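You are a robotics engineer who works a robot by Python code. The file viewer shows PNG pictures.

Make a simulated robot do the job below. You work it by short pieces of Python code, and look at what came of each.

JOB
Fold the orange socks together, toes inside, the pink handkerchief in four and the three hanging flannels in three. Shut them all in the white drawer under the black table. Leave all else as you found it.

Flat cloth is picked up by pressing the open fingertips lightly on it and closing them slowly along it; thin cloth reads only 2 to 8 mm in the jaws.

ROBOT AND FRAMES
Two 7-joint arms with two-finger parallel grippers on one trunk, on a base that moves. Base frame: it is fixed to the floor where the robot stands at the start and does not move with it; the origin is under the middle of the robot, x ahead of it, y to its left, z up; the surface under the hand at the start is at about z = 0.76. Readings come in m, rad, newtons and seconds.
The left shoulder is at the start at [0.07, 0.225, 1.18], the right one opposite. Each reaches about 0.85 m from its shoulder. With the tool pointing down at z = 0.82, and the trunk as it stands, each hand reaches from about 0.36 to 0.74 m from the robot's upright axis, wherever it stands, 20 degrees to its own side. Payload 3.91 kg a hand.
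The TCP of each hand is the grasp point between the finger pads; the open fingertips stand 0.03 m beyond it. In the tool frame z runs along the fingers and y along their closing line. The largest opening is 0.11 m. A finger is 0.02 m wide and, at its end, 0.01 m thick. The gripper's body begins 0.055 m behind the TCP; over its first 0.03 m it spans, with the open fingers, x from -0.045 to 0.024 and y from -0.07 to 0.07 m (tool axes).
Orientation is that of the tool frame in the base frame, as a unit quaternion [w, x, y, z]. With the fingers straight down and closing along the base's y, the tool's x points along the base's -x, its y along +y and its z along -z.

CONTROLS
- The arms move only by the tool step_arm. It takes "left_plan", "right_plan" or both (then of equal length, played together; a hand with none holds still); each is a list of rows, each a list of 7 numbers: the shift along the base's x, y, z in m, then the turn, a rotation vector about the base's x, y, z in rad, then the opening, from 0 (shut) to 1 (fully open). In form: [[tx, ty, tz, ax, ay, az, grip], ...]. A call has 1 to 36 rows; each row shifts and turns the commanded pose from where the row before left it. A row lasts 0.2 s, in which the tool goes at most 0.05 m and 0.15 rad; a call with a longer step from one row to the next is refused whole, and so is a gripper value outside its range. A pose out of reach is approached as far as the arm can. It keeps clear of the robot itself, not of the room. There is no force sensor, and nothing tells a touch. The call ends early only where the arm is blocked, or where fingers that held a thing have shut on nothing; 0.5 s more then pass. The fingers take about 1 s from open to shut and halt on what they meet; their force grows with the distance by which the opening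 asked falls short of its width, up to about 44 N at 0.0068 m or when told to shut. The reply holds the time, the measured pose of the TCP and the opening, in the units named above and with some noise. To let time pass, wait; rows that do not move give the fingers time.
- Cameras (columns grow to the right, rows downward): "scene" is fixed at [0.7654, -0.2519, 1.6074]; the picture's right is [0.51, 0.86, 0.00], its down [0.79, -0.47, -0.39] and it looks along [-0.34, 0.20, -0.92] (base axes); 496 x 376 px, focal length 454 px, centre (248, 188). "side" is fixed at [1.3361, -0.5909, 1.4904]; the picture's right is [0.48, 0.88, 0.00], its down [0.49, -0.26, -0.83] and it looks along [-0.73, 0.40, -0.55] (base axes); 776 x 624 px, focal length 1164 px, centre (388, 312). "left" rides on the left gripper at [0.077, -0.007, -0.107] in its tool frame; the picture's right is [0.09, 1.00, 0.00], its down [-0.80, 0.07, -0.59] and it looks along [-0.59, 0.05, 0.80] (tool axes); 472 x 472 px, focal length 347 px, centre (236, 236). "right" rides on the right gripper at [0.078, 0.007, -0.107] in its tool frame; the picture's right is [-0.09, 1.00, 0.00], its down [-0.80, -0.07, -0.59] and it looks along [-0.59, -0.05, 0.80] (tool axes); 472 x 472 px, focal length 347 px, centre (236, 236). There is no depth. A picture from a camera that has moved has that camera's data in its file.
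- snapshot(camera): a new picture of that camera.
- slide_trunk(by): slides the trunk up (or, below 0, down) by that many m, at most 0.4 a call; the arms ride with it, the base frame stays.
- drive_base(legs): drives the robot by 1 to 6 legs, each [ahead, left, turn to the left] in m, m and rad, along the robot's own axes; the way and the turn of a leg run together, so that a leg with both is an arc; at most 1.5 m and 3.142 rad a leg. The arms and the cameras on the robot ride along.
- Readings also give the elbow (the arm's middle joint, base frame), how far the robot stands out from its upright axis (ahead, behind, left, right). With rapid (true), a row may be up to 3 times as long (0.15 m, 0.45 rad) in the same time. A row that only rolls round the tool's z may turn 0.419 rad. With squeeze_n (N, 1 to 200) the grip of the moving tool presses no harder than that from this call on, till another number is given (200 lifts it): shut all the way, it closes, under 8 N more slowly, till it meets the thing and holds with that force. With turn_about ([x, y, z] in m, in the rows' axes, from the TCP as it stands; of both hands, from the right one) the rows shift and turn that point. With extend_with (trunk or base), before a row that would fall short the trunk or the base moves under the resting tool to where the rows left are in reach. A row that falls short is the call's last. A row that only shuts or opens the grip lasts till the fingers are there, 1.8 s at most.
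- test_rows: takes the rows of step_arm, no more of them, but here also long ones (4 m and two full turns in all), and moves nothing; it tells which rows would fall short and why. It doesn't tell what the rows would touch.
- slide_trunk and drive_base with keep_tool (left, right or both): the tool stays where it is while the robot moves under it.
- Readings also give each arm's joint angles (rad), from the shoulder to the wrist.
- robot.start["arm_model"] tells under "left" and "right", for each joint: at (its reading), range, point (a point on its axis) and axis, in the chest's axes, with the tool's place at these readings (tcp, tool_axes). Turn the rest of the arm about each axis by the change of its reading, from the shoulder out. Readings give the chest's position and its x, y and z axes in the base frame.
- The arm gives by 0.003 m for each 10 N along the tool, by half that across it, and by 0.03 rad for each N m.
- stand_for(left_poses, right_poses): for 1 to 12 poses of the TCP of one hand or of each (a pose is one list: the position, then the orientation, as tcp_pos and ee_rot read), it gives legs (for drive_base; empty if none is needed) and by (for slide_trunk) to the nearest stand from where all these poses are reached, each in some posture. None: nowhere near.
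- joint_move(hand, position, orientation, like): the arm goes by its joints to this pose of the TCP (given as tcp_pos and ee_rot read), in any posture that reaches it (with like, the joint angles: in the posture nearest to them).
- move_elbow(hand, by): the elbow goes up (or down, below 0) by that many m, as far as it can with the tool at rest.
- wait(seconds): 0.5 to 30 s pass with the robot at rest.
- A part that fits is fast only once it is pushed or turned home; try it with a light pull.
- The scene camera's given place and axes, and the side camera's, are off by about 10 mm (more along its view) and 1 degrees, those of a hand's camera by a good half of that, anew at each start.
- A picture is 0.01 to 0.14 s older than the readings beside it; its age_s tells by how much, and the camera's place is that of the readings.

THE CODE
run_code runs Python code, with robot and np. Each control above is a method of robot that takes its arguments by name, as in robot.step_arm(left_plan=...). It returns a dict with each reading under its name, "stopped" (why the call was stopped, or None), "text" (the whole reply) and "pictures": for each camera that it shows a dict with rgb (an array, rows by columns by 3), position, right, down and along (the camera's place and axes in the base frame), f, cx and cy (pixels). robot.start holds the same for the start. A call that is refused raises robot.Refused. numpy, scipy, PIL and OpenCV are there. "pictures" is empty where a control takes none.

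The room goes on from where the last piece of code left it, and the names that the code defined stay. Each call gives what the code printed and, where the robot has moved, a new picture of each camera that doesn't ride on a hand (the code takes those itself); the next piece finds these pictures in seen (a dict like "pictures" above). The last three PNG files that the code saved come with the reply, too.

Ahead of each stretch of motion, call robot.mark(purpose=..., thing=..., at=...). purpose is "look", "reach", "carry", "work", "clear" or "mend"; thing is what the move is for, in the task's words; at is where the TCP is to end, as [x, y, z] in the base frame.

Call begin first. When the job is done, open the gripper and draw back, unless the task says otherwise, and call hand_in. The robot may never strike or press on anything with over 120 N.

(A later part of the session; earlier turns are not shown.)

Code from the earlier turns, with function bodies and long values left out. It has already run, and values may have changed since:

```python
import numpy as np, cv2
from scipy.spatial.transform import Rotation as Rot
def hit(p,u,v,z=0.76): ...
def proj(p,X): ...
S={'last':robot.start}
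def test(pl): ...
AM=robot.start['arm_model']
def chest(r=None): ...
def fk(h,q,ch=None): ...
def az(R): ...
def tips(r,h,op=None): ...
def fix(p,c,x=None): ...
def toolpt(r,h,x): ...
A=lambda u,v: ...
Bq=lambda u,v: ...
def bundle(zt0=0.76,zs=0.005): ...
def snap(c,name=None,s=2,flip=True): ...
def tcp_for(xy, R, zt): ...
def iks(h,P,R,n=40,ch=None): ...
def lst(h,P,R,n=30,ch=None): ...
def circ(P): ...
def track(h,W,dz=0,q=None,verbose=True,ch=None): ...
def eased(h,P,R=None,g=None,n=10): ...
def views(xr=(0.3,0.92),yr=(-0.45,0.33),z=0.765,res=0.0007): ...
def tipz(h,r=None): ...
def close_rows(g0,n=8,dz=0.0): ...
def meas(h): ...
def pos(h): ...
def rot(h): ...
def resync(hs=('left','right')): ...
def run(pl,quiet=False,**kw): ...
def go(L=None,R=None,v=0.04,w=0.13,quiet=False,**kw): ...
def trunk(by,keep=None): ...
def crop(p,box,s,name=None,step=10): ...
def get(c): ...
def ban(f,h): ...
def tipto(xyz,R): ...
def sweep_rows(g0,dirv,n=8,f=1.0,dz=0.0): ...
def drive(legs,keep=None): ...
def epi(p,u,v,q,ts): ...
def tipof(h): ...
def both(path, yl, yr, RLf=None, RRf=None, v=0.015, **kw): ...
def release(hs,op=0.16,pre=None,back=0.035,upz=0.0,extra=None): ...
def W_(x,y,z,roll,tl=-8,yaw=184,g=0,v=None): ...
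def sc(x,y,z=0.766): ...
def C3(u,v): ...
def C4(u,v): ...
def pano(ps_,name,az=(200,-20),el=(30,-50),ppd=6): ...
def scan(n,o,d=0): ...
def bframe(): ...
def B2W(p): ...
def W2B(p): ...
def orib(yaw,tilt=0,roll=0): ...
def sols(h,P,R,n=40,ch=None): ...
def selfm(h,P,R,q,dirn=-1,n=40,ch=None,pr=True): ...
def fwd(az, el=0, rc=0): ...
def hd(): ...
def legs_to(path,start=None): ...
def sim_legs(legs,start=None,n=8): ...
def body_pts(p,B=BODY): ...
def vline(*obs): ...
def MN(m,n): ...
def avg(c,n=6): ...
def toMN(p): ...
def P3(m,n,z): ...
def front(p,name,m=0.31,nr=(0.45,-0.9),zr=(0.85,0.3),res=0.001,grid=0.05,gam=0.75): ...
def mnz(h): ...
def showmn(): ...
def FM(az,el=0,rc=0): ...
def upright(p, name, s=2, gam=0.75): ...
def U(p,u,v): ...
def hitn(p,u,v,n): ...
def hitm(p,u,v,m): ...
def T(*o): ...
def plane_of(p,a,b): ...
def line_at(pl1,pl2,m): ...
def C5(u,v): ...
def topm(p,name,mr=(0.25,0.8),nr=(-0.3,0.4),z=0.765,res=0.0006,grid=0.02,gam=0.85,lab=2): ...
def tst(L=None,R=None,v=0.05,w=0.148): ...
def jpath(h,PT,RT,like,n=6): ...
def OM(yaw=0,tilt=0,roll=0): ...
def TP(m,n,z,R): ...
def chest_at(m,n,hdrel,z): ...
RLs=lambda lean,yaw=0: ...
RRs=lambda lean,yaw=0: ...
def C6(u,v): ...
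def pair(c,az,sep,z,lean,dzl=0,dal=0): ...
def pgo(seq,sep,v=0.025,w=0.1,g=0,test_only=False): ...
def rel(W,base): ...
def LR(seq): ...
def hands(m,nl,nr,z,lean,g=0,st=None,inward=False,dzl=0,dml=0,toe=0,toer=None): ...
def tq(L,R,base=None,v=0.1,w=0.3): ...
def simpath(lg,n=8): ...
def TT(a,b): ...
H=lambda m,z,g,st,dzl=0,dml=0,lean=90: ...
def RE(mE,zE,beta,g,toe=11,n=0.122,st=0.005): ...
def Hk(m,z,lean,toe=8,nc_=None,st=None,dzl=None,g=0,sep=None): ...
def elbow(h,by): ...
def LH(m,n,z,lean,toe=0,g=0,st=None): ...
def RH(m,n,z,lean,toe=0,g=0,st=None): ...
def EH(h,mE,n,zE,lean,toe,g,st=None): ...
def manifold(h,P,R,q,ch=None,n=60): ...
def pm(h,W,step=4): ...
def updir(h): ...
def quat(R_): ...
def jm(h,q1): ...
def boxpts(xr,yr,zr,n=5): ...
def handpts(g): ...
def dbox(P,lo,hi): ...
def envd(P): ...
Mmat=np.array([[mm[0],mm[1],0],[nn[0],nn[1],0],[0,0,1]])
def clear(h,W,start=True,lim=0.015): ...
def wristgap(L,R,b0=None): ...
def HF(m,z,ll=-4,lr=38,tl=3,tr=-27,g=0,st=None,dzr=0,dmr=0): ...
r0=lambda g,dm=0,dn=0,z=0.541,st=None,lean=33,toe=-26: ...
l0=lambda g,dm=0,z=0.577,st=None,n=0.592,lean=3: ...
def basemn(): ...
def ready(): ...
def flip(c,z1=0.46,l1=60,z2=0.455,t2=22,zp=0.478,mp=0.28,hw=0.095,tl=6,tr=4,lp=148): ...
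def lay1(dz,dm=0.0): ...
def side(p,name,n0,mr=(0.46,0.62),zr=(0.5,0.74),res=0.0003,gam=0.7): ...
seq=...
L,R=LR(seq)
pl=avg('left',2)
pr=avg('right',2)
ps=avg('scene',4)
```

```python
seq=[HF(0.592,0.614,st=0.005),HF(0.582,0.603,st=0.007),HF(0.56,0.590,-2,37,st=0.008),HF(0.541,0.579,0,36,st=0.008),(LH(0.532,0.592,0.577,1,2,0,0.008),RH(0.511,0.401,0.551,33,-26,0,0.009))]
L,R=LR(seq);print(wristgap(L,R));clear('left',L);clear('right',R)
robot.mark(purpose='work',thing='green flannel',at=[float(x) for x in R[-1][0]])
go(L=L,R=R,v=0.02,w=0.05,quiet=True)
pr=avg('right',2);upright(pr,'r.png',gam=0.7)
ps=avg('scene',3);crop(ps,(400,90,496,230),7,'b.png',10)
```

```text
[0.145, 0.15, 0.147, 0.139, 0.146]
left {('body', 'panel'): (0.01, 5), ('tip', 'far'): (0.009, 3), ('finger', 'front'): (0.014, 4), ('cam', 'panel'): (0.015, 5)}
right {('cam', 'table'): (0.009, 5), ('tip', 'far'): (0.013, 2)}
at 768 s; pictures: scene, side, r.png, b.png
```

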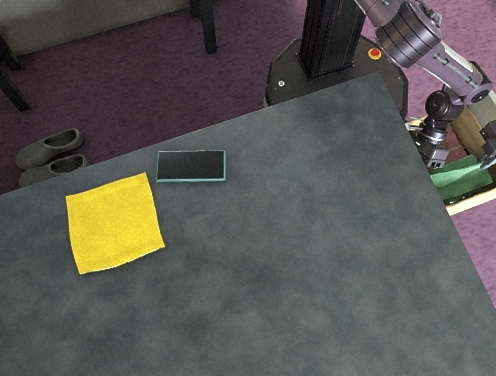

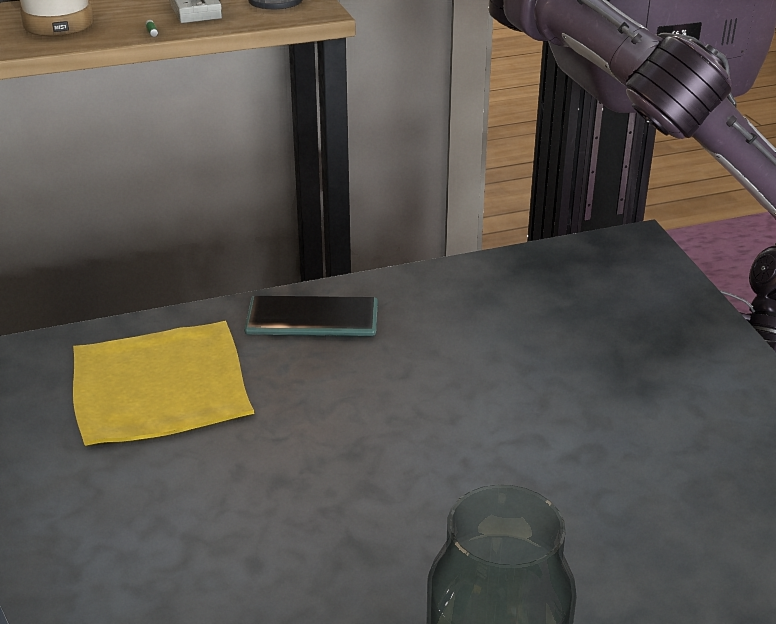

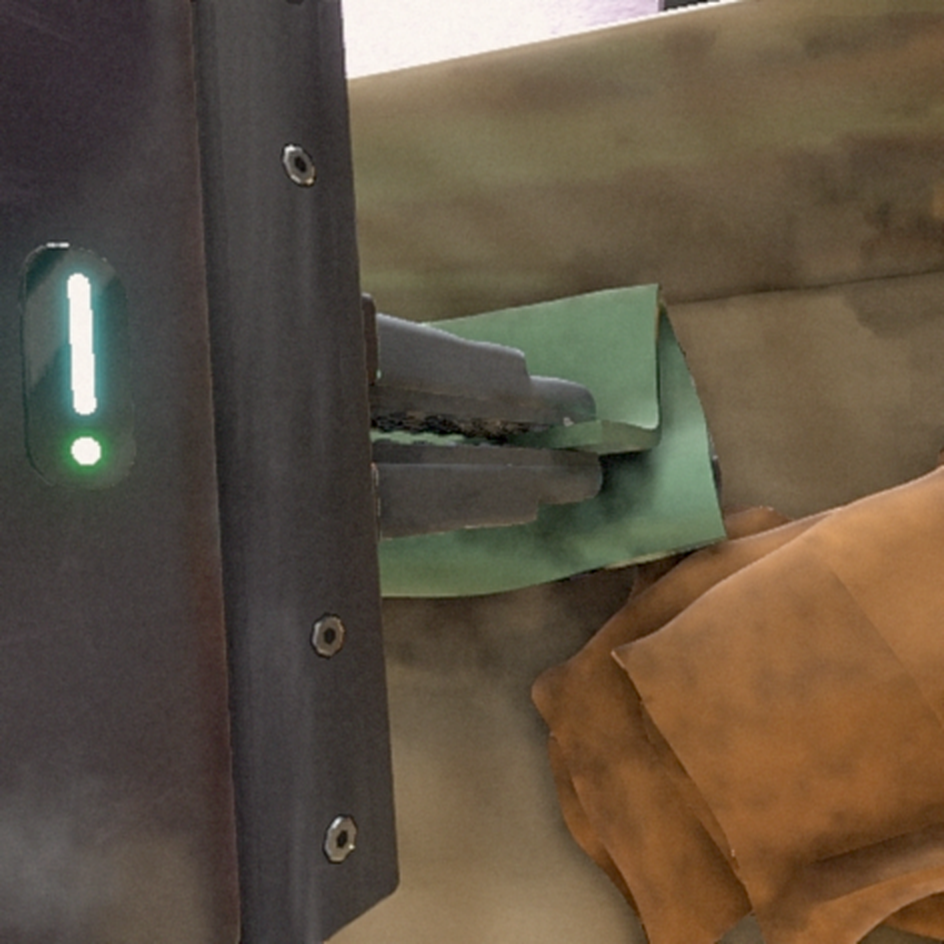

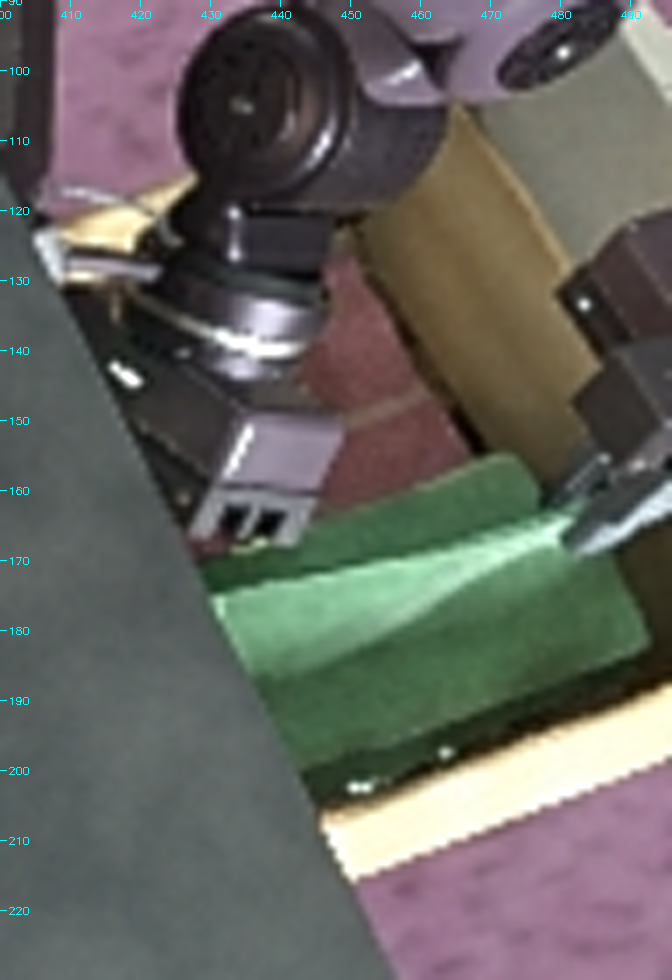

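```python
print('fold2',toMN(hit(*U(pr,657,286),0.541)),toMN(hit(*U(pr,450,320),0.541)),'fold1',toMN(hit(*U(pr,724,538),0.537)),toMN(hit(*U(pr,400,597),0.533)))
def relseq(ml,zl,mr,nr,zr,dn=-0.008):
    l0=lambda g,dm=0,z=zl,st=None,n=0.592,lean=1: LH(ml+dm,n,z,lean,2,g,st)
    r0=lambda g,dm=0,dn=0,dz=0,st=None,lean=33,toe=-27: RH(mr+dm,nr+dn,zr+dz,lean,toe,g,st)
    L=[l0(0,-0.004)]+[l0(0.15,-0.004)]*3+[l0(0.16,-0.024,zl,0.007,lean=-3),l0(0.16,-0.028,zl+0.023,0.012,lean=-4),l0(0.2,-0.01,0.66,0.02,0.597,lean=-2)]
    L+=[l0(0.2,-0.01,0.68,None,0.60,0),l0(0.22,-0.01,0.70,None,0.603,0),l0(0.24,-0.015,0.72,None,0.606,0),l0(0.26,-0.015,0.74,None,0.61,2),l0(0.3,-0.02,0.76,None,0.615,4)]
    R=[r0(0,-0.002)]*4+[r0(0,-0.003,dn*0.3,-0.002),r0(0,-0.004,dn*0.7,-0.003),r0(0,-0.004,dn,-0.004)]
    R+=[r0(0.13,-0.004,dn,-0.003)]*3+[r0(0.14,-0.018,dn+0.008,0.006,0.007),r0(0.2,-0.025,0.034,0.05,0.015,28,-22)]
    print(wristgap(L,R));clear('left',L);clear('right',R,lim=0.02);return L,R
L,R=relseq(0.532,0.577,0.511,0.401,0.551)
```

```text
fold2 [0.573 0.371 0.541] [0.569 0.431 0.541] fold1 [0.492 0.366 0.537] [0.484 0.44  0.533]
[0.143, 0.143, 0.143, 0.143, 0.138, 0.138, 0.148, 0.146, 0.15, 0.151, 0.163, 0.149]
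left {('cam', 'panel'): (0.014, 6)}
right {('cam', 'table'): (0.013, 11), ('body', 'near'): (0.012, 12)}
at 768 s; pictures: none, as the robot has not moved
```

```python
robot.mark(purpose='clear',thing='green flannel',at=[float(x) for x in L[-1][0]])
r=go(L=L,R=R,v=0.025,w=0.06)
showmn()
pl=snap('left');pr=snap('right')
```

```text
left lag mm [-0.4  1.9 -0.4] tipz 0.7575
right lag mm [-0.3  0.7 -0.3] tipz 0.5875
left [0.6042 0.5253 0.7895] yaw/tilt/roll [-100.     1.8    3.7] open 0.0327 J [ 1.97  0.49 -1.97  1.67 -1.27  0.28  1.15] elb [0.452, 0.788, 1.109]
right [0.5398 0.3628 0.6253] yaw/tilt/roll [ 69.4 -19.5 -29.9] open 0.0224 J [ 1.67 -0.12 -2.25  1.55 -1.34 -0.3   1.83] elb [0.41, 0.264, 1.027]
base [0.0736, 0.4925, -0.157] chest z 1.0104 t 773.4 stopped None
base mn [-0.009  0.498] hd rel 0.5 L [0.509 0.618 0.79 ] elb [0.316 0.852 1.109] R [0.473 0.447 0.625] elb [0.361 0.328 1.027]
at 773 s; pictures: scene, side
```

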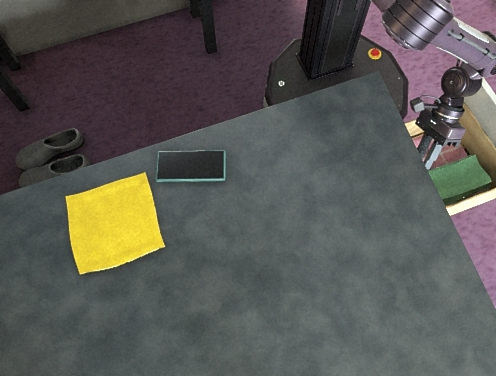

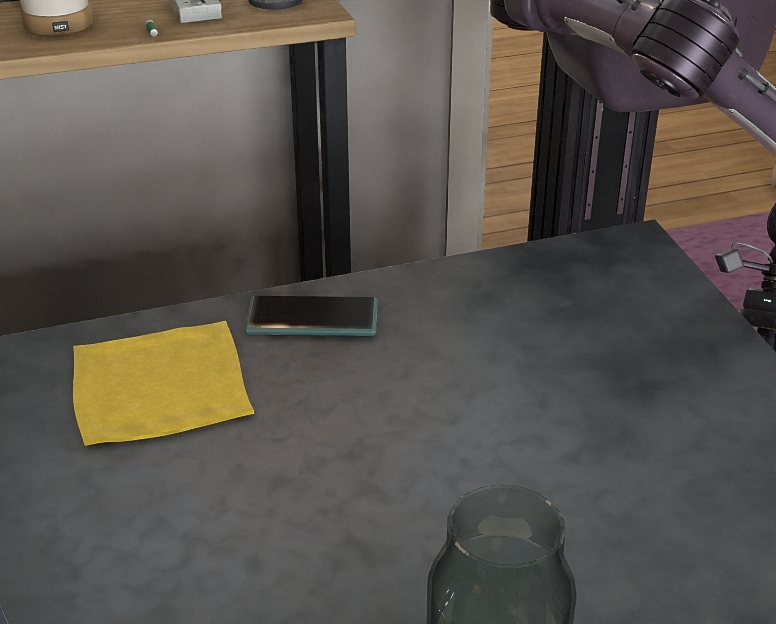

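```python
pl=avg('left',3);pr=avg('right',3)
upright(pl,'a.png');upright(pr,'b.png')
```

```text
at 773 s; pictures: a.png, b.png
```

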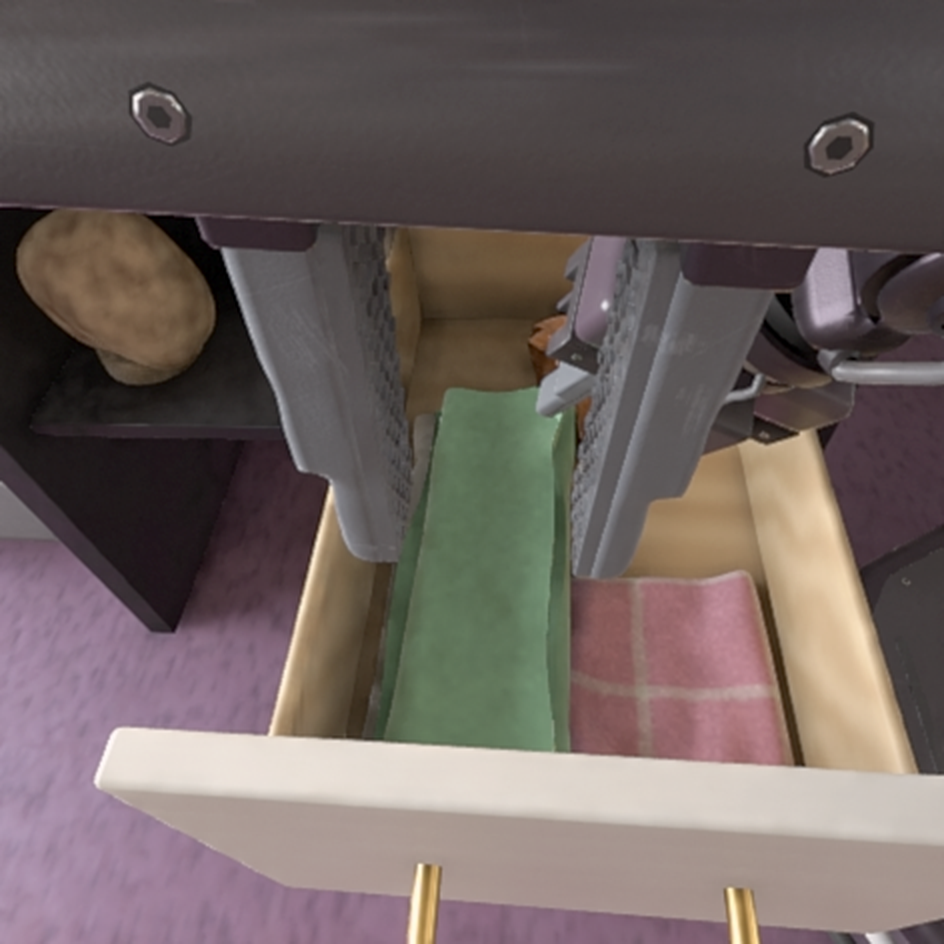

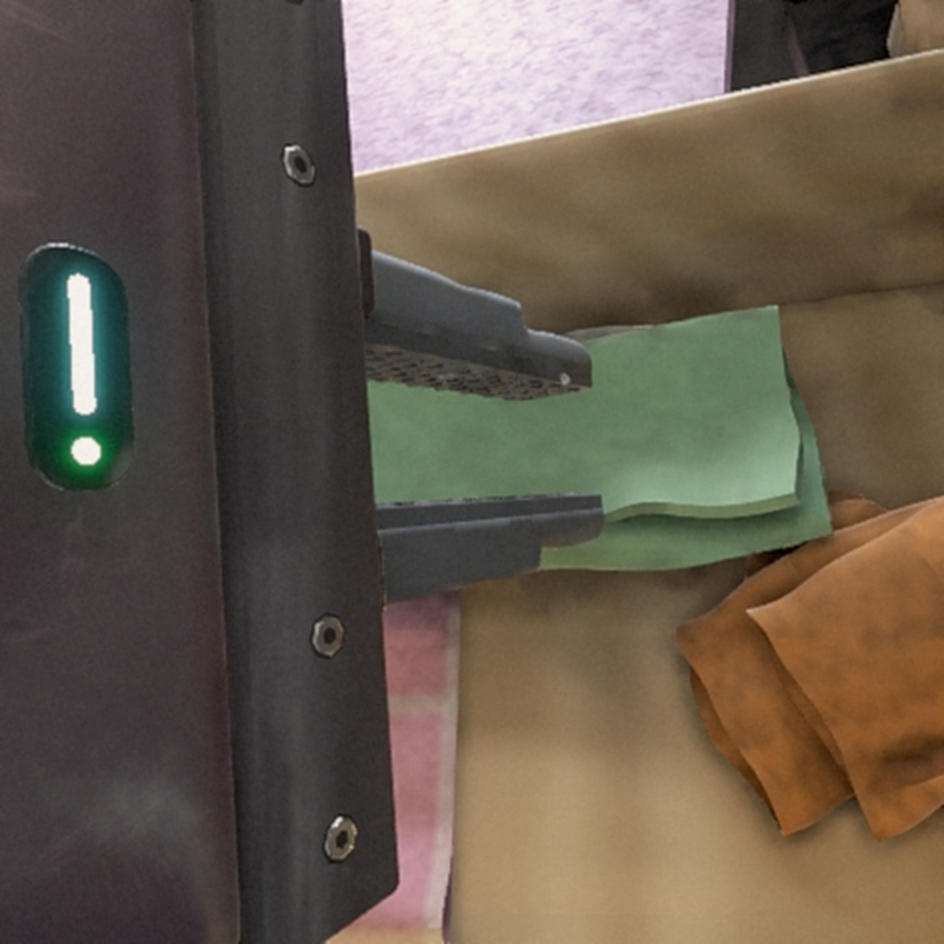

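```python
print('corner top far', toMN(T(U(pl,446,389),U(pr,778,306))) if 0 else '')
for nm,a,b in [('top fold corner',(446,389),(778,306)),('free corner',(560,392),(797,494))]:
    x=T(U(pl,*a),U(pr,*b));print(nm,x)
```

```text
corner top far 
top fold corner (array([0.568, 0.368, 0.546]), [[-0.2, -0.3], [-0.7, -0.4]])
free corner (array([0.493, 0.377, 0.554]), [[0.1, 0.1], [0.2, 0.1]])
at 773 s; pictures: none, as the robot has not moved
```

```python
ps=avg('scene',3)
topm(ps,'a.png',mr=(-0.7,0.1),nr=(-1.0,0.3),z=0.04,res=0.0012,grid=0.05,gam=0.55)
```

```text
at 773 s; pictures: a.png
```

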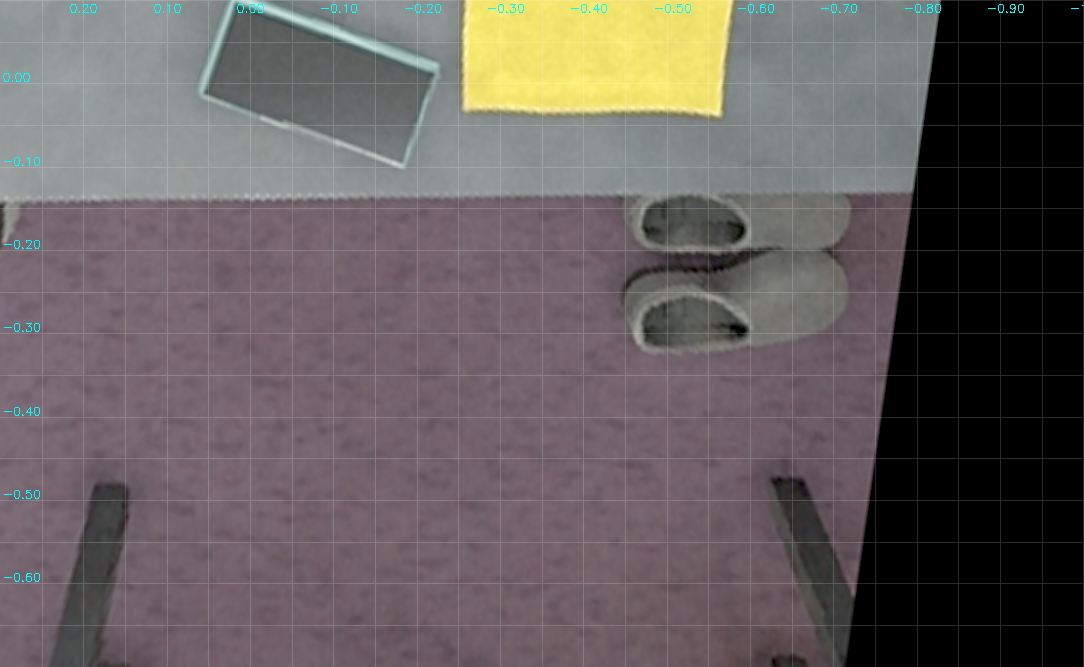

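```python
def simseq(L,R,base,q0=None,sub=4,verbose=True):
    from scipy.spatial.transform import Slerp
    ch=chest_at(*base);out={}
    for h,W in (('left',L),('right',R)):
        q=np.array(S['last'][h+'_joint angles'] if q0 is None else q0[h]);rg=np.array(AM[h]['range']);p0,r0,_=fk(h,q,ch)
        for w in W:
            sl=Slerp([0,1],Rot.concatenate([r0,w[1]]));WW=[(p0+(w[0]-p0)*t,sl(t)) for t in np.linspace(0,1,sub+1)[1:]]
            q=track(h,WW,q=q,verbose=False,ch=ch);p,r,X=fk(h,q,ch);p0,r0=w[0],w[1]
            if verbose: print(' ',h,q.round(2),'err %.4f %.3f'%(np.linalg.norm(p-w[0]),(r*w[1].inv()).magnitude()),'marg %.2f'%np.minimum(q-rg[:,0],rg[:,1]-q).min(),'elb',toMN(X[3]),'wr',toMN(X[5]))
        out[h]=q
    return out
L,R=ready()
bm=basemn()
q1=simseq(L,R,(bm[0],bm[1],bm[2],1.011))
c=-0.41
for base in [(-0.218,-0.41,0,0.72),(-0.218,-0.16,-10,0.72),(-0.218,-0.16,-20,0.72),(-0.19,-0.16,-28,0.72)]:
    print(base)
    L,R=flip(c,zp=0.474,mp=0.278,tl=4,tr=9,lp=147)
    L+=[EH('left',0.31,c+0.097,0.522,150,4,0.3)];R+=[EH('right',0.31,c-0.097,0.522,150,9,0.3)]
    simseq(L,R,base,q1)
print(AM['left']['range'])
```

```text
left [ 2.02  0.59 -2.    1.79 -1.16  0.21  1.19] err 0.0000 0.000 marg 0.30 elb [0.29  0.879 1.117] wr [0.467 0.641 0.99 ]
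  left [ 2.09  0.75 -1.98  2.07 -1.09 -0.07  1.27] err 0.0000 0.000 marg 0.37 elb [0.259 0.917 1.12 ] wr [0.403 0.651 0.997]
  left [ 0.64  0.92 -0.7   2.45 -1.17 -1.04  0.67] err 0.0003 0.001 marg 0.06 elb [0.181 0.956 0.866] wr [0.287 0.658 0.928]
  right [ 1.95  0.05 -2.19  1.75 -1.13 -0.09  1.7 ] err 0.0000 0.000 marg 0.33 elb [0.341 0.28  1.113] wr [0.404 0.498 0.881]
  right [ 2.22  0.41 -2.07  2.08 -1.08 -0.08  1.62] err 0.0000 0.000 marg 0.38 elb [0.29  0.173 1.174] wr [0.377 0.432 0.994]
  right [ 1.1   1.1  -1.19  2.48 -1.   -0.96  0.83] err 0.0003 0.000 marg 0.04 elb [0.2   0.018 0.95 ] wr [0.287 0.338 0.928]
(-0.218, -0.41, 0, 0.72)
  left [ 0.66  1.11 -1.32  2.38  0.24 -1.02 -0.35] err 0.0002 0.000 marg 0.13 elb [-0.055  0.076  0.604] wr [ 0.08  -0.254  0.568]
  left [ 0.53  0.87 -1.69  1.91  1.22  0.01 -0.99] err 0.0000 0.000 marg 0.25 elb [-0.048  0.034  0.54 ] wr [ 0.073 -0.228  0.402]
  left [ 0.08  0.02 -0.66  1.12  1.22  1.21 -0.91] err 0.0000 0.000 marg 0.25 elb [-0.111 -0.19   0.422] wr [ 0.158 -0.3    0.29 ]
  left [ 0.16  0.13 -0.77  1.27  1.19  1.05 -1.01] err 0.0000 0.000 marg 0.28 elb [-0.09  -0.159  0.427] wr [ 0.186 -0.298  0.34 ]
  right [ 0.78  1.2  -1.42  2.39  0.19 -0.97 -0.23] err 0.0002 0.000 marg 0.12 elb [-0.06  -0.905  0.633] wr [ 0.08  -0.581  0.568]
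  right [ 0.53  0.92 -1.69  1.91  1.22  0.03 -0.95] err 0.0000 0.000 marg 0.25 elb [-0.054 -0.86   0.55 ] wr [ 0.073 -0.607  0.402]
  right [ 0.1   0.12 -0.74  1.15  1.22  1.16 -0.92] err 0.0000 0.000 marg 0.25 elb [-0.106 -0.656  0.425] wr [ 0.16  -0.539  0.292]
  right [ 0.18  0.23 -0.83  1.3   1.18  1.02 -1.01] err 0.0000 0.000 marg 0.28 elb [-0.085 -0.687  0.433] wr [ 0.187 -0.541  0.342]
(-0.218, -0.16, -10, 0.72)
  left [ 0.95  0.27 -1.32  1.93 -1.05 -1.6   0.9 ] err 0.0000 0.000 marg 0.41 elb [0.135 0.07  0.553] wr [ 0.08  -0.254  0.568]
  left [ 1.5  -0.15 -2.41  1.67 -0.77 -1.95  1.49] err 0.0002 0.001 marg 0.06 elb [ 0.164 -0.056  0.685] wr [ 0.073 -0.228  0.402]
  left [ 1.26 -0.38 -2.55  0.86 -0.72 -1.99  1.48] err 0.0781 0.311 marg 0.02 elb [ 0.117 -0.113  0.622] wr [ 0.19  -0.308  0.346]
  left [ 1.39 -0.38 -2.55  0.92 -0.69 -1.99  1.43] err 0.0789 0.272 marg 0.02 elb [ 0.128 -0.115  0.657] wr [ 0.219 -0.316  0.39 ]
  right [ 0.7   1.59 -1.15  2.11 -0.09 -0.16 -0.04] err 0.0000 0.000 marg 0.41 elb [-0.23  -0.689  0.716] wr [ 0.08  -0.581  0.568]
  right [ 0.41  1.19 -1.32  1.61  0.97  0.44 -0.41] err 0.0000 0.000 marg 0.50 elb [-0.185 -0.669  0.605] wr [ 0.073 -0.607  0.402]
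  right [ 0.22  0.23 -0.37  0.92  1.12  1.38 -0.42] err 0.0000 0.000 marg 0.34 elb [-0.121 -0.467  0.439] wr [ 0.16  -0.539  0.292]
  right [ 0.27  0.33 -0.5   1.06  1.14  1.21 -0.46] err 0.0000 0.000 marg 0.32 elb [-0.115 -0.495  0.449] wr [ 0.187 -0.541  0.342]
(-0.218, -0.16, -20, 0.72)
  left [ 0.74  0.41 -1.11  2.05 -1.13 -1.73  0.89] err 0.0000 0.000 marg 0.28 elb [0.142 0.06  0.519] wr [ 0.08  -0.254  0.568]
  left [ 1.59 -0.02 -2.55  1.82 -0.34 -1.99  1.2 ] err 0.0058 0.021 marg 0.02 elb [ 0.197 -0.088  0.712] wr [ 0.077 -0.23   0.407]
  left [ 0.95 -0.38 -2.55  0.29 -0.96 -1.99  1.81] err 0.0945 0.212 marg 0.02 elb [ 0.08  -0.157  0.547] wr [ 0.219 -0.326  0.295]
  left [ 1.04 -0.38 -2.55  0.28 -1.04 -1.99  1.86] err 0.1032 0.175 marg 0.02 elb [ 0.094 -0.163  0.569] wr [ 0.258 -0.334  0.338]
  right [ 0.75  1.26 -1.05  1.98 -0.32 -0.19 -0.13] err 0.0000 0.000 marg 0.53 elb [-0.253 -0.684  0.649] wr [ 0.08  -0.581  0.568]
  right [ 0.42  0.98 -1.12  1.56  0.61  0.54 -0.57] err 0.0000 0.000 marg 0.86 elb [-0.237 -0.646  0.559] wr [ 0.073 -0.607  0.402]
  right [ 0.34  0.13 -0.48  0.82  0.87  1.43 -0.62] err 0.0000 0.000 marg 0.53 elb [-0.131 -0.46   0.446] wr [ 0.16  -0.539  0.292]
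  right [ 0.39  0.18 -0.56  0.94  0.9   1.3  -0.62] err 0.0000 0.000 marg 0.57 elb [-0.125 -0.477  0.454] wr [ 0.187 -0.541  0.342]
(-0.19, -0.16, -28, 0.72)
  left [ 0.83  0.66 -1.35  2.25 -0.49 -1.8   0.57] err 0.0001 0.000 marg 0.20 elb [0.219 0.071 0.556] wr [ 0.08  -0.254  0.568]
  left [ 1.63  0.13 -2.55  1.96 -0.27 -1.99  1.12] err 0.0309 0.114 marg 0.02 elb [ 0.252 -0.105  0.722] wr [ 0.098 -0.236  0.426]
  left [ 0.8  -0.38 -2.55  0.05 -0.96 -1.99  1.83] err 0.1133 0.173 marg 0.02 elb [ 0.08  -0.186  0.517] wr [ 0.23  -0.35   0.268]
  left [ 0.9  -0.38 -2.55  0.05 -1.05 -1.99  1.88] err 0.1265 0.143 marg 0.02 elb [ 0.098 -0.195  0.538] wr [ 0.27  -0.365  0.314]
  right [ 0.8   1.11 -1.07  1.96 -0.41 -0.19 -0.19] err 0.0000 0.000 marg 0.55 elb [-0.259 -0.672  0.625] wr [ 0.08  -0.581  0.568]
  right [ 0.46  0.88 -1.11  1.55  0.44  0.59 -0.66] err 0.0000 0.000 marg 0.96 elb [-0.253 -0.629  0.542] wr [ 0.073 -0.607  0.402]
  right [ 0.35  0.09 -0.58  0.85  0.71  1.43 -0.76] err 0.0000 0.000 marg 0.50 elb [-0.14  -0.459  0.446] wr [ 0.16  -0.539  0.292]
  right [ 0.4   0.13 -0.63  0.96  0.73  1.32 -0.75] err 0.0000 0.000 marg 0.53 elb [-0.133 -0.474  0.452] wr [ 0.187 -0.541  0.342]
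[[-1.15192, 2.96706], [-0.40143, 2.56563], [-2.56563, 2.56563], [0.03491, 2.51327], [-1.46608, 1.46608], [-2.00713, 2.00713], [-3.00197, 3.00197]]
at 773 s; pictures: none, as the robot has not moved
```

```python
qs={'left':np.array([0.08,0.02,-0.66,1.12,1.22,1.21,-0.91]),'right':np.array([0.1,0.12,-0.74,1.15,1.22,1.16,-0.92])}
for base in [(-0.218,-0.16,-10,0.72),(-0.218,-0.16,-20,0.72),(-0.218,-0.16,-30,0.72),(-0.218,-0.16,-40,0.72),(-0.18,-0.16,-30,0.72)]:
    for tl,tr in ((4,9),(20,0)):
        print(base,tl,tr)
        L=[LH(0.278,c+0.095,0.474,147,tl,0.35),EH('left',0.31,c+0.097,0.522,150,tl,0.3)];R=[RH(0.278,c-0.095,0.474,147,tr,0.35),EH('right',0.31,c-0.097,0.522,150,tr,0.3)]
        simseq(L,R,base,qs,sub=6)
```

```text
(-0.218, -0.16, -10, 0.72) 4 9
  left [ 0.23 -0.36 -0.26  0.75 -0.6   1.53 -2.76] err 0.0001 0.001 marg 0.04 elb [-0.052 -0.072  0.454] wr [ 0.159 -0.299  0.29 ]
  left [ 0.16 -0.36 -0.42  1.01  0.13  1.37 -2.14] err 0.0002 0.001 marg 0.04 elb [-0.072 -0.071  0.449] wr [ 0.186 -0.297  0.34 ]
  right [ 0.18  0.24 -0.35  0.98  0.99  1.38 -0.55] err 0.0000 0.000 marg 0.48 elb [-0.132 -0.469  0.437] wr [ 0.16  -0.539  0.292]
  right [ 0.23  0.33 -0.44  1.11  1.    1.23 -0.57] err 0.0000 0.000 marg 0.47 elb [-0.125 -0.493  0.446] wr [ 0.187 -0.541  0.342]
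(-0.218, -0.16, -10, 0.72) 20 0
  left [ 0.25 -0.16 -0.89  0.89  1.06  1.14 -1.37] err 0.0000 0.000 marg 0.24 elb [-0.041 -0.025  0.439] wr [ 0.165 -0.24   0.301]
  left [ 0.33 -0.04 -1.01  1.06  1.05  0.97 -1.43] err 0.0000 0.000 marg 0.36 elb [-0.013  0.003  0.441] wr [ 0.192 -0.238  0.351]
  right [ 0.16  0.16 -0.32  1.02  1.03  1.3  -0.54] err 0.0000 0.000 marg 0.43 elb [-0.134 -0.445  0.431] wr [ 0.158 -0.505  0.29 ]
  right [ 0.2   0.24 -0.41  1.15  1.04  1.15 -0.59] err 0.0000 0.000 marg 0.43 elb [-0.127 -0.469  0.438] wr [ 0.186 -0.507  0.34 ]
(-0.218, -0.16, -20, 0.72) 4 9
  left [ 0.05 -0.32 -0.23  1.05 -0.06  1.46 -2.29] err 0.0001 0.001 marg 0.08 elb [-0.08  -0.074  0.438] wr [ 0.159 -0.299  0.29 ]
  left [ 0.12 -0.27 -0.44  1.14  0.64  1.32 -1.76] err 0.0001 0.001 marg 0.13 elb [-0.06  -0.071  0.438] wr [ 0.186 -0.297  0.34 ]
  right [ 0.34  0.13 -0.48  0.82  0.86  1.43 -0.63] err 0.0000 0.000 marg 0.53 elb [-0.132 -0.46   0.446] wr [ 0.16  -0.539  0.292]
  right [ 0.39  0.18 -0.56  0.94  0.89  1.3  -0.63] err 0.0000 0.000 marg 0.58 elb [-0.126 -0.478  0.453] wr [ 0.187 -0.541  0.342]
(-0.218, -0.16, -20, 0.72) 20 0
  left [ 0.2  -0.01 -0.87  1.03  1.22  1.04 -1.32] err 0.0000 0.000 marg 0.25 elb [-0.017 -0.011  0.429] wr [ 0.165 -0.24   0.301]
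  left [ 0.28  0.13 -0.97  1.22  1.18  0.88 -1.42] err 0.0000 0.000 marg 0.29 elb [0.017 0.019 0.435] wr [ 0.192 -0.238  0.351]
  right [ 0.3   0.05 -0.43  0.86  0.91  1.36 -0.62] err 0.0000 0.000 marg 0.45 elb [-0.135 -0.435  0.44 ] wr [ 0.158 -0.505  0.29 ]
  right [ 0.35  0.1  -0.52  0.98  0.93  1.22 -0.64] err 0.0000 0.000 marg 0.50 elb [-0.128 -0.453  0.446] wr [ 0.186 -0.507  0.34 ]
(-0.218, -0.16, -30, 0.72) 4 9
  left [-0.02 -0.28 -0.21  1.18  0.52  1.43 -1.83] err 0.0001 0.001 marg 0.12 elb [-0.079 -0.081  0.433] wr [ 0.159 -0.299  0.29 ]
  left [ 0.14 -0.16 -0.48  1.16  1.22  1.21 -1.34] err 0.0000 0.000 marg 0.25 elb [-0.024 -0.075  0.431] wr [ 0.186 -0.298  0.34 ]
  right [ 0.5  -0.04 -0.56  0.59  0.69  1.52 -0.75] err 0.0000 0.000 marg 0.36 elb [-0.125 -0.447  0.466] wr [ 0.16  -0.539  0.292]
  right [ 0.53 -0.01 -0.62  0.72  0.74  1.4  -0.71] err 0.0000 0.000 marg 0.39 elb [-0.121 -0.458  0.471] wr [ 0.187 -0.541  0.342]
(-0.218, -0.16, -30, 0.72) 20 0
  left [ 0.08  0.11 -0.74  1.21  1.22  1.02 -1.37] err 0.0000 0.000 marg 0.25 elb [-0.004  0.002  0.423] wr [ 0.165 -0.24   0.301]
  left [ 0.14  0.26 -0.81  1.39  1.17  0.88 -1.48] err 0.0000 0.000 marg 0.30 elb [0.03  0.029 0.431] wr [ 0.192 -0.238  0.351]
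  right [ 0.44 -0.1  -0.49  0.65  0.75  1.45 -0.73] err 0.0000 0.000 marg 0.30 elb [-0.13  -0.423  0.459] wr [ 0.158 -0.505  0.29 ]
  right [ 0.47 -0.08 -0.57  0.77  0.8   1.32 -0.71] err 0.0000 0.000 marg 0.33 elb [-0.125 -0.434  0.464] wr [ 0.186 -0.507  0.34 ]
(-0.218, -0.16, -40, 0.72) 4 9
  left [ 0.01 -0.25 -0.17  1.16  1.19  1.4  -1.26] err 0.0002 0.001 marg 0.15 elb [-0.053 -0.103  0.431] wr [ 0.158 -0.299  0.29 ]
  left [ 0.02 -0.07 -0.36  1.33  1.21  1.18 -1.37] err 0.0000 0.000 marg 0.25 elb [-0.019 -0.066  0.422] wr [ 0.186 -0.298  0.34 ]
  right [ 0.68 -0.18 -0.61  0.31  0.01  1.63 -1.33] err 0.0001 0.000 marg 0.22 elb [-0.118 -0.452  0.504] wr [ 0.159 -0.539  0.292]
  right [ 0.67 -0.14 -0.58  0.51 -0.1   1.5  -1.42] err 0.0000 0.000 marg 0.26 elb [-0.126 -0.459  0.501] wr [ 0.187 -0.541  0.342]
(-0.218, -0.16, -40, 0.72) 20 0
  left [-0.07  0.18 -0.57  1.36  1.22  1.04 -1.4 ] err 0.0000 0.000 marg 0.25 elb [0.003 0.007 0.423] wr [ 0.165 -0.24   0.301]
  left [-0.04  0.33 -0.62  1.53  1.17  0.9  -1.51] err 0.0000 0.000 marg 0.30 elb [0.038 0.033 0.432] wr [ 0.192 -0.238  0.351]
  right [ 0.56 -0.19 -0.49  0.47 -0.07  1.52 -1.43] err 0.0001 0.000 marg 0.21 elb [-0.137 -0.433  0.483] wr [ 0.158 -0.505  0.29 ]
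  right [ 0.59 -0.19 -0.42  0.59 -0.32  1.43 -1.63] err 0.0000 0.000 marg 0.21 elb [-0.132 -0.438  0.488] wr [ 0.186 -0.507  0.34 ]
(-0.18, -0.16, -30, 0.72) 4 9
  left [-0.12 -0.29 -0.27  1.26  0.49  1.45 -1.89] err 0.0001 0.001 marg 0.11 elb [-0.067 -0.069  0.434] wr [ 0.159 -0.299  0.29 ]
  left [ 0.05 -0.15 -0.55  1.25  1.22  1.23 -1.4 ] err 0.0000 0.000 marg 0.25 elb [-0.01  -0.061  0.426] wr [ 0.186 -0.298  0.34 ]
  right [ 0.37  0.07 -0.63  0.81  0.82  1.44 -0.65] err 0.0000 0.000 marg 0.47 elb [-0.132 -0.455  0.447] wr [ 0.16  -0.539  0.292]
  right [ 0.42  0.11 -0.7   0.93  0.85  1.31 -0.65] err 0.0000 0.000 marg 0.51 elb [-0.126 -0.472  0.454] wr [ 0.187 -0.541  0.342]
(-0.18, -0.16, -30, 0.72) 20 0
  left [-0.    0.12 -0.78  1.3   1.22  1.04 -1.45] err 0.0000 0.000 marg 0.25 elb [0.014 0.014 0.421] wr [ 0.165 -0.24   0.301]
  left [ 0.07  0.26 -0.85  1.48  1.17  0.9  -1.56] err 0.0000 0.000 marg 0.30 elb [0.05  0.041 0.428] wr [ 0.192 -0.238  0.351]
  right [ 0.31 -0.   -0.58  0.86  0.87  1.36 -0.64] err 0.0000 0.000 marg 0.40 elb [-0.136 -0.43   0.441] wr [ 0.158 -0.505  0.29 ]
  right [ 0.36  0.04 -0.66  0.97  0.89  1.23 -0.65] err 0.0000 0.000 marg 0.44 elb [-0.129 -0.447  0.446] wr [ 0.186 -0.507  0.34 ]
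at 773 s; pictures: none, as the robot has not moved
```

```python
L,R=ready()
print(tq(L,R));clear('left',L);clear('right',R);print(wristgap(L,R))
robot.mark(purpose='reach',thing='beige flannel',at=[float(x) for x in P3(0.30,-0.315,0.52)])
r=go(L=L,R=R,v=0.04,w=0.12)
showmn()
lg=legs_to([(*MN(-0.212,0.27),-9.5),(*MN(-0.218,0.05),-9.5),(*MN(-0.235,-0.155),-20-9.5)])
print(lg);simpath(lg,4)
```

```text
OK(5)
left {}
right {}
[0.152, 0.198, 0.272]
left lag mm [-0.6  2.3 -0. ] tipz 0.7794
right lag mm [-0.  -0.4 -0.5] tipz 0.7794
left [0.5345 0.5406 0.8218] yaw/tilt/roll [-109.4    6.4   55.2] open 0.0395 J [ 1.96  0.98 -2.06  2.51 -0.84 -0.88  1.13] elb [0.388, 0.914, 1.072]
right [0.4951 0.2987 0.8213] yaw/tilt/roll [ 89.9   6.8 -55.7] open 0.0384 J [ 1.62  1.09 -1.72  2.52 -0.93 -0.94  1.02] elb [0.224, -0.018, 1.017]
base [0.0736, 0.4925, -0.157] chest z 1.0113 t 776.8 stopped None
base mn [-0.009  0.498] hd rel 0.5 L [0.438 0.621 0.822] elb [0.232 0.966 1.072] R [0.439 0.376 0.821] elb [0.224 0.019 1.017]
[[np.float64(-0.20430680589820183), np.float64(-0.22699651094037104), np.float64(-0.008806278939461176)], [np.float64(-0.006000000000000026), np.float64(-0.22), np.float64(0.0)], [np.float64(0.018952217770543685), np.float64(-0.20588126787807992), np.float64(-0.34906585039886595)]]
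[-0.059  0.441] 0 L [0.389 0.561 0.822] R [0.388 0.319 0.822] elb [0.182 0.908] [ 0.172 -0.038]
[-0.11   0.384] 0 L [0.338 0.503 0.822] R [0.337 0.261 0.822] elb [0.132 0.85 ] [ 0.12  -0.096]
[-0.161  0.327] 0 L [0.287 0.445 0.822] R [0.286 0.203 0.822] elb [0.083 0.793] [ 0.068 -0.153]
[-0.212  0.27 ] 0 L [0.237 0.387 0.822] R [0.235 0.145 0.822] elb [0.033 0.735] [ 0.016 -0.211]
[-0.214  0.215] 0 L [0.235 0.332 0.822] R [0.233 0.09  0.822] elb [0.031 0.68 ] [ 0.015 -0.266]
[-0.215  0.16 ] 0 L [0.234 0.277 0.822] R [0.232 0.035 0.822] elb [0.03  0.625] [ 0.013 -0.321]
[-0.217  0.105] 0 L [0.232 0.222 0.822] R [ 0.23  -0.02   0.822] elb [0.028 0.57 ] [ 0.012 -0.376]
[-0.218  0.05 ] 0 L [0.231 0.167 0.822] R [ 0.229 -0.075  0.822] elb [0.027 0.515] [ 0.01  -0.431]
[-0.216 -0.002] -5 L [0.242 0.076 0.822] R [ 0.218 -0.165  0.822] elb [0.069 0.441] [-0.03 -0.5 ]
[-0.218 -0.053] -10 L [ 0.245 -0.016  0.822] R [ 0.201 -0.254  0.822] elb [0.104 0.363] [-0.076 -0.566]
[-0.224 -0.105] -15 L [ 0.24  -0.107  0.822] R [ 0.175 -0.341  0.822] elb [0.133 0.282] [-0.128 -0.628]
[-0.235 -0.155] -20 L [ 0.227 -0.198  0.822] R [ 0.142 -0.425  0.822] elb [0.154 0.199] [-0.185 -0.685]
at 777 s; pictures: scene, side
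```

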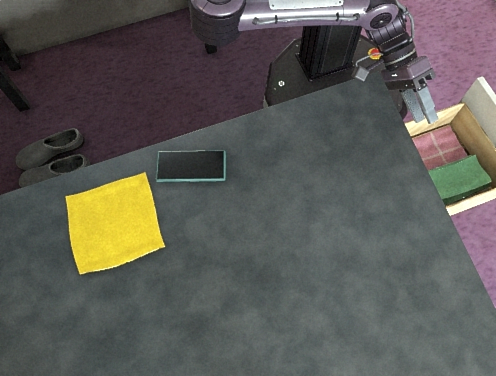

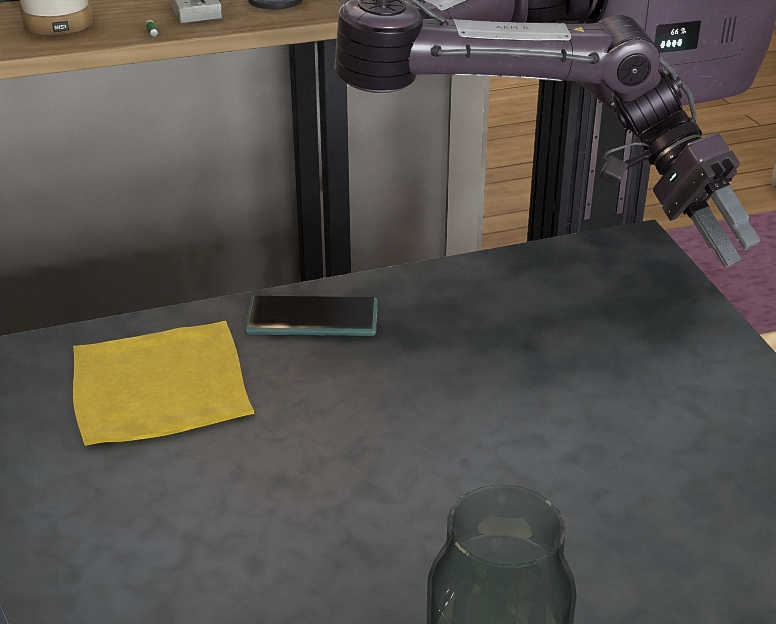

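```python
lg=legs_to([(*MN(-0.212,0.27),-9.5),(*MN(-0.218,0.05),-9.5),(*MN(-0.235,-0.15),-20-9.5)])
r=drive(lg);showmn()
pl=avg('left',2);pr=avg('right',2);upright(pl,'a.png');upright(pr,'b.png')
```

```text
left [ 0.1945 -0.2269  0.822 ] yaw/tilt/roll [-130.1    6.4   55.2] open 0.0395 J [ 1.96  0.98 -2.06  2.51 -0.84 -0.88  1.13] elb [0.19, 0.174, 1.072]
right [ 0.0723 -0.4391  0.8211] yaw/tilt/roll [ 69.3   7.  -55.7] open 0.0384 J [ 1.63  1.09 -1.73  2.52 -0.92 -0.94  1.02] elb [-0.294, -0.639, 1.017]
base [-0.2498, -0.1108, -0.516] chest z 1.0113 t 781.8 stopped None
stands out [0.49, 0.26, 0.54, 0.55]
base mn [-0.228 -0.151] hd rel -20.1 L [ 0.229 -0.192  0.822] elb [0.159 0.203 1.072] R [ 0.144 -0.421  0.821] elb [-0.185 -0.679  1.017]
at 782 s; pictures: scene, side, a.png, b.png
```

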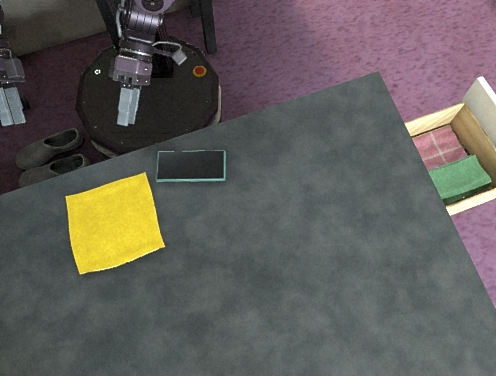

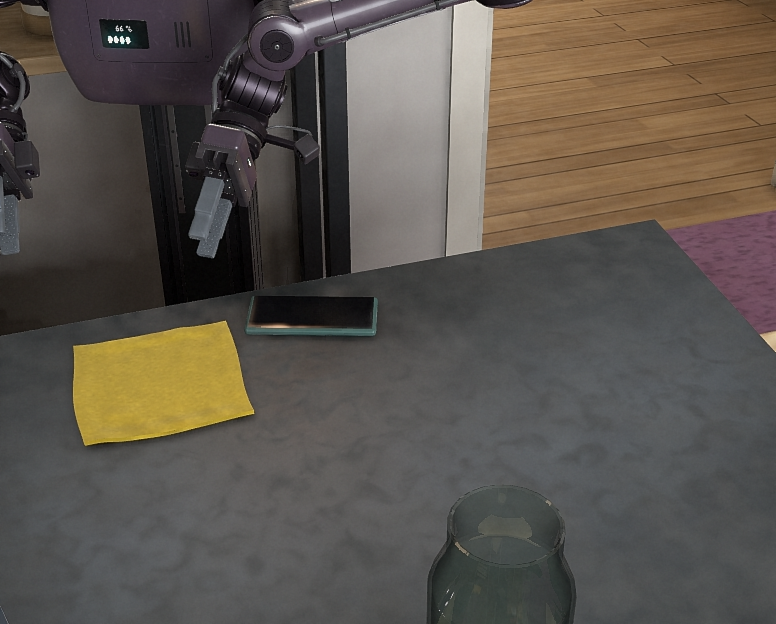

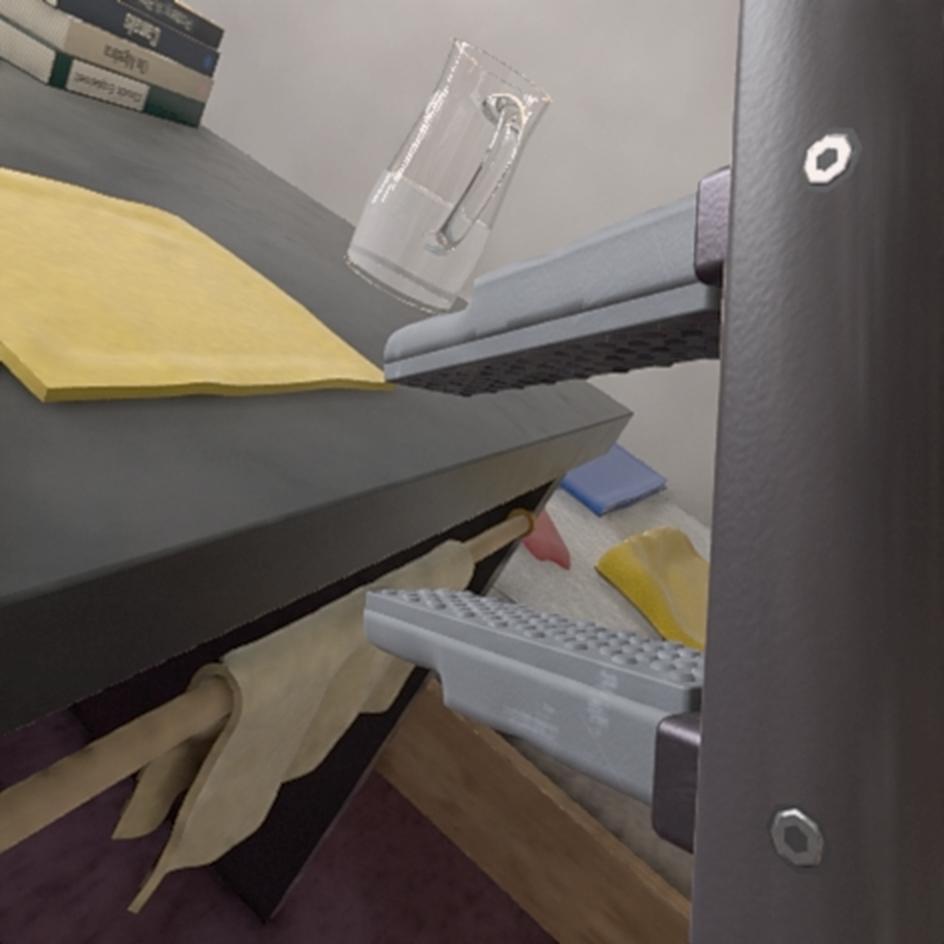

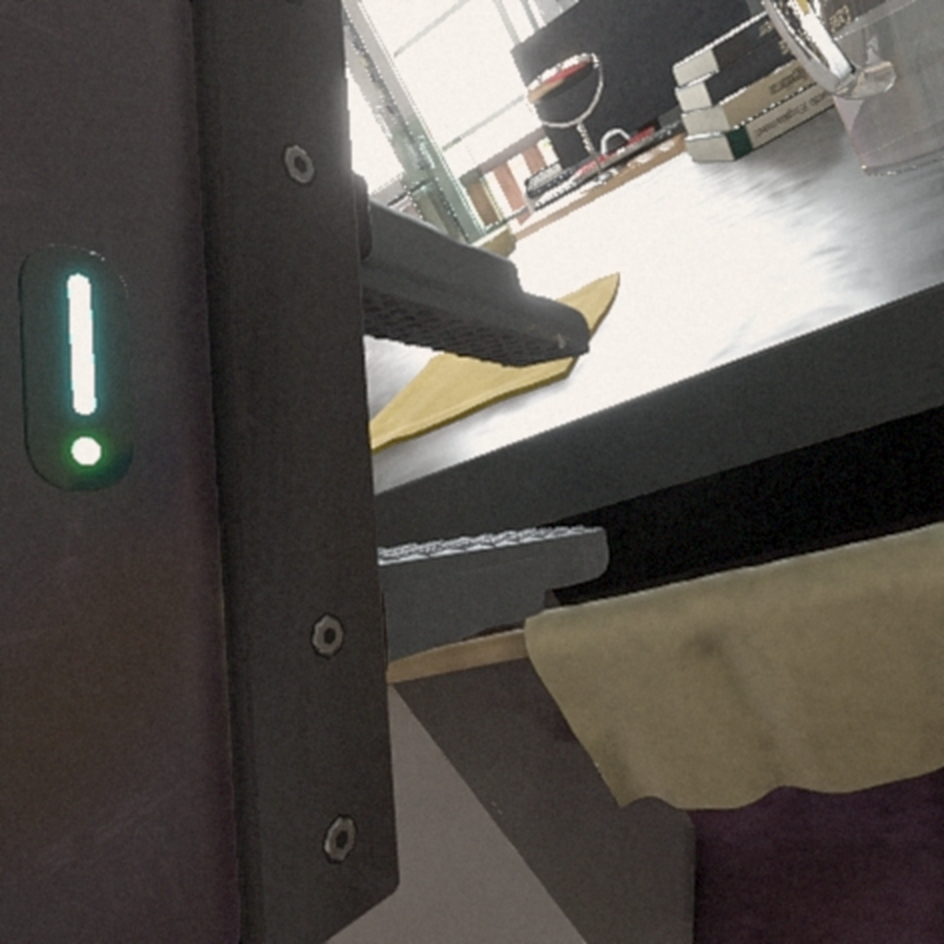

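```python
pl00,pr00=pl,pr
print('left lower corner',T(U(pl,133,910),U(pr,622,806)))
print('rail left',T(U(pl,222,661),U(pr,527,619)))
print('tips',[toMN(pos(h)+rot(h).apply([0,0,0.03])) for h in ('left','right')])
X=np.concatenate([v for v in handpts(0.35).values()]);print('max m left',((pos('left')+rot('left').apply(X))@Mmat.T)[:,0].max())
trunk(-0.29);showmn()
pl0=avg('left',3);pr0=avg('right',3);upright(pl0,'a.png');upright(pr0,'b.png')
```

```text
left lower corner (array([ 0.302, -0.287,  0.5  ]), [[0.6, -0.0], [0.4, 0.1]])
rail left (array([ 0.32 , -0.291,  0.646]), [[-2.0, 0.0], [-1.4, -0.2]])
tips [array([ 0.25 , -0.206,  0.805]), array([ 0.168, -0.424,  0.804])]
max m left 0.270316060955551
left [ 0.1945 -0.2264  0.5327] yaw/tilt/roll [-130.     6.4   55.3] open 0.0395 J [ 1.96  0.98 -2.06  2.51 -0.84 -0.88  1.13] elb [0.19, 0.174, 0.783]
right [ 0.0726 -0.4387  0.5319] yaw/tilt/roll [ 69.4   6.9 -55.9] open 0.0384 J [ 1.63  1.09 -1.73  2.51 -0.92 -0.94  1.01] elb [-0.294, -0.639, 0.728]
base [-0.2498, -0.1109, -0.515] chest z 0.7217 t 785.8 stopped None
base mn [-0.228 -0.151] hd rel -20.0 L [ 0.229 -0.191  0.533] elb [0.159 0.203 0.783] R [ 0.144 -0.421  0.532] elb [-0.185 -0.679  0.728]
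at 786 s; pictures: scene, side, a.png, b.png
```

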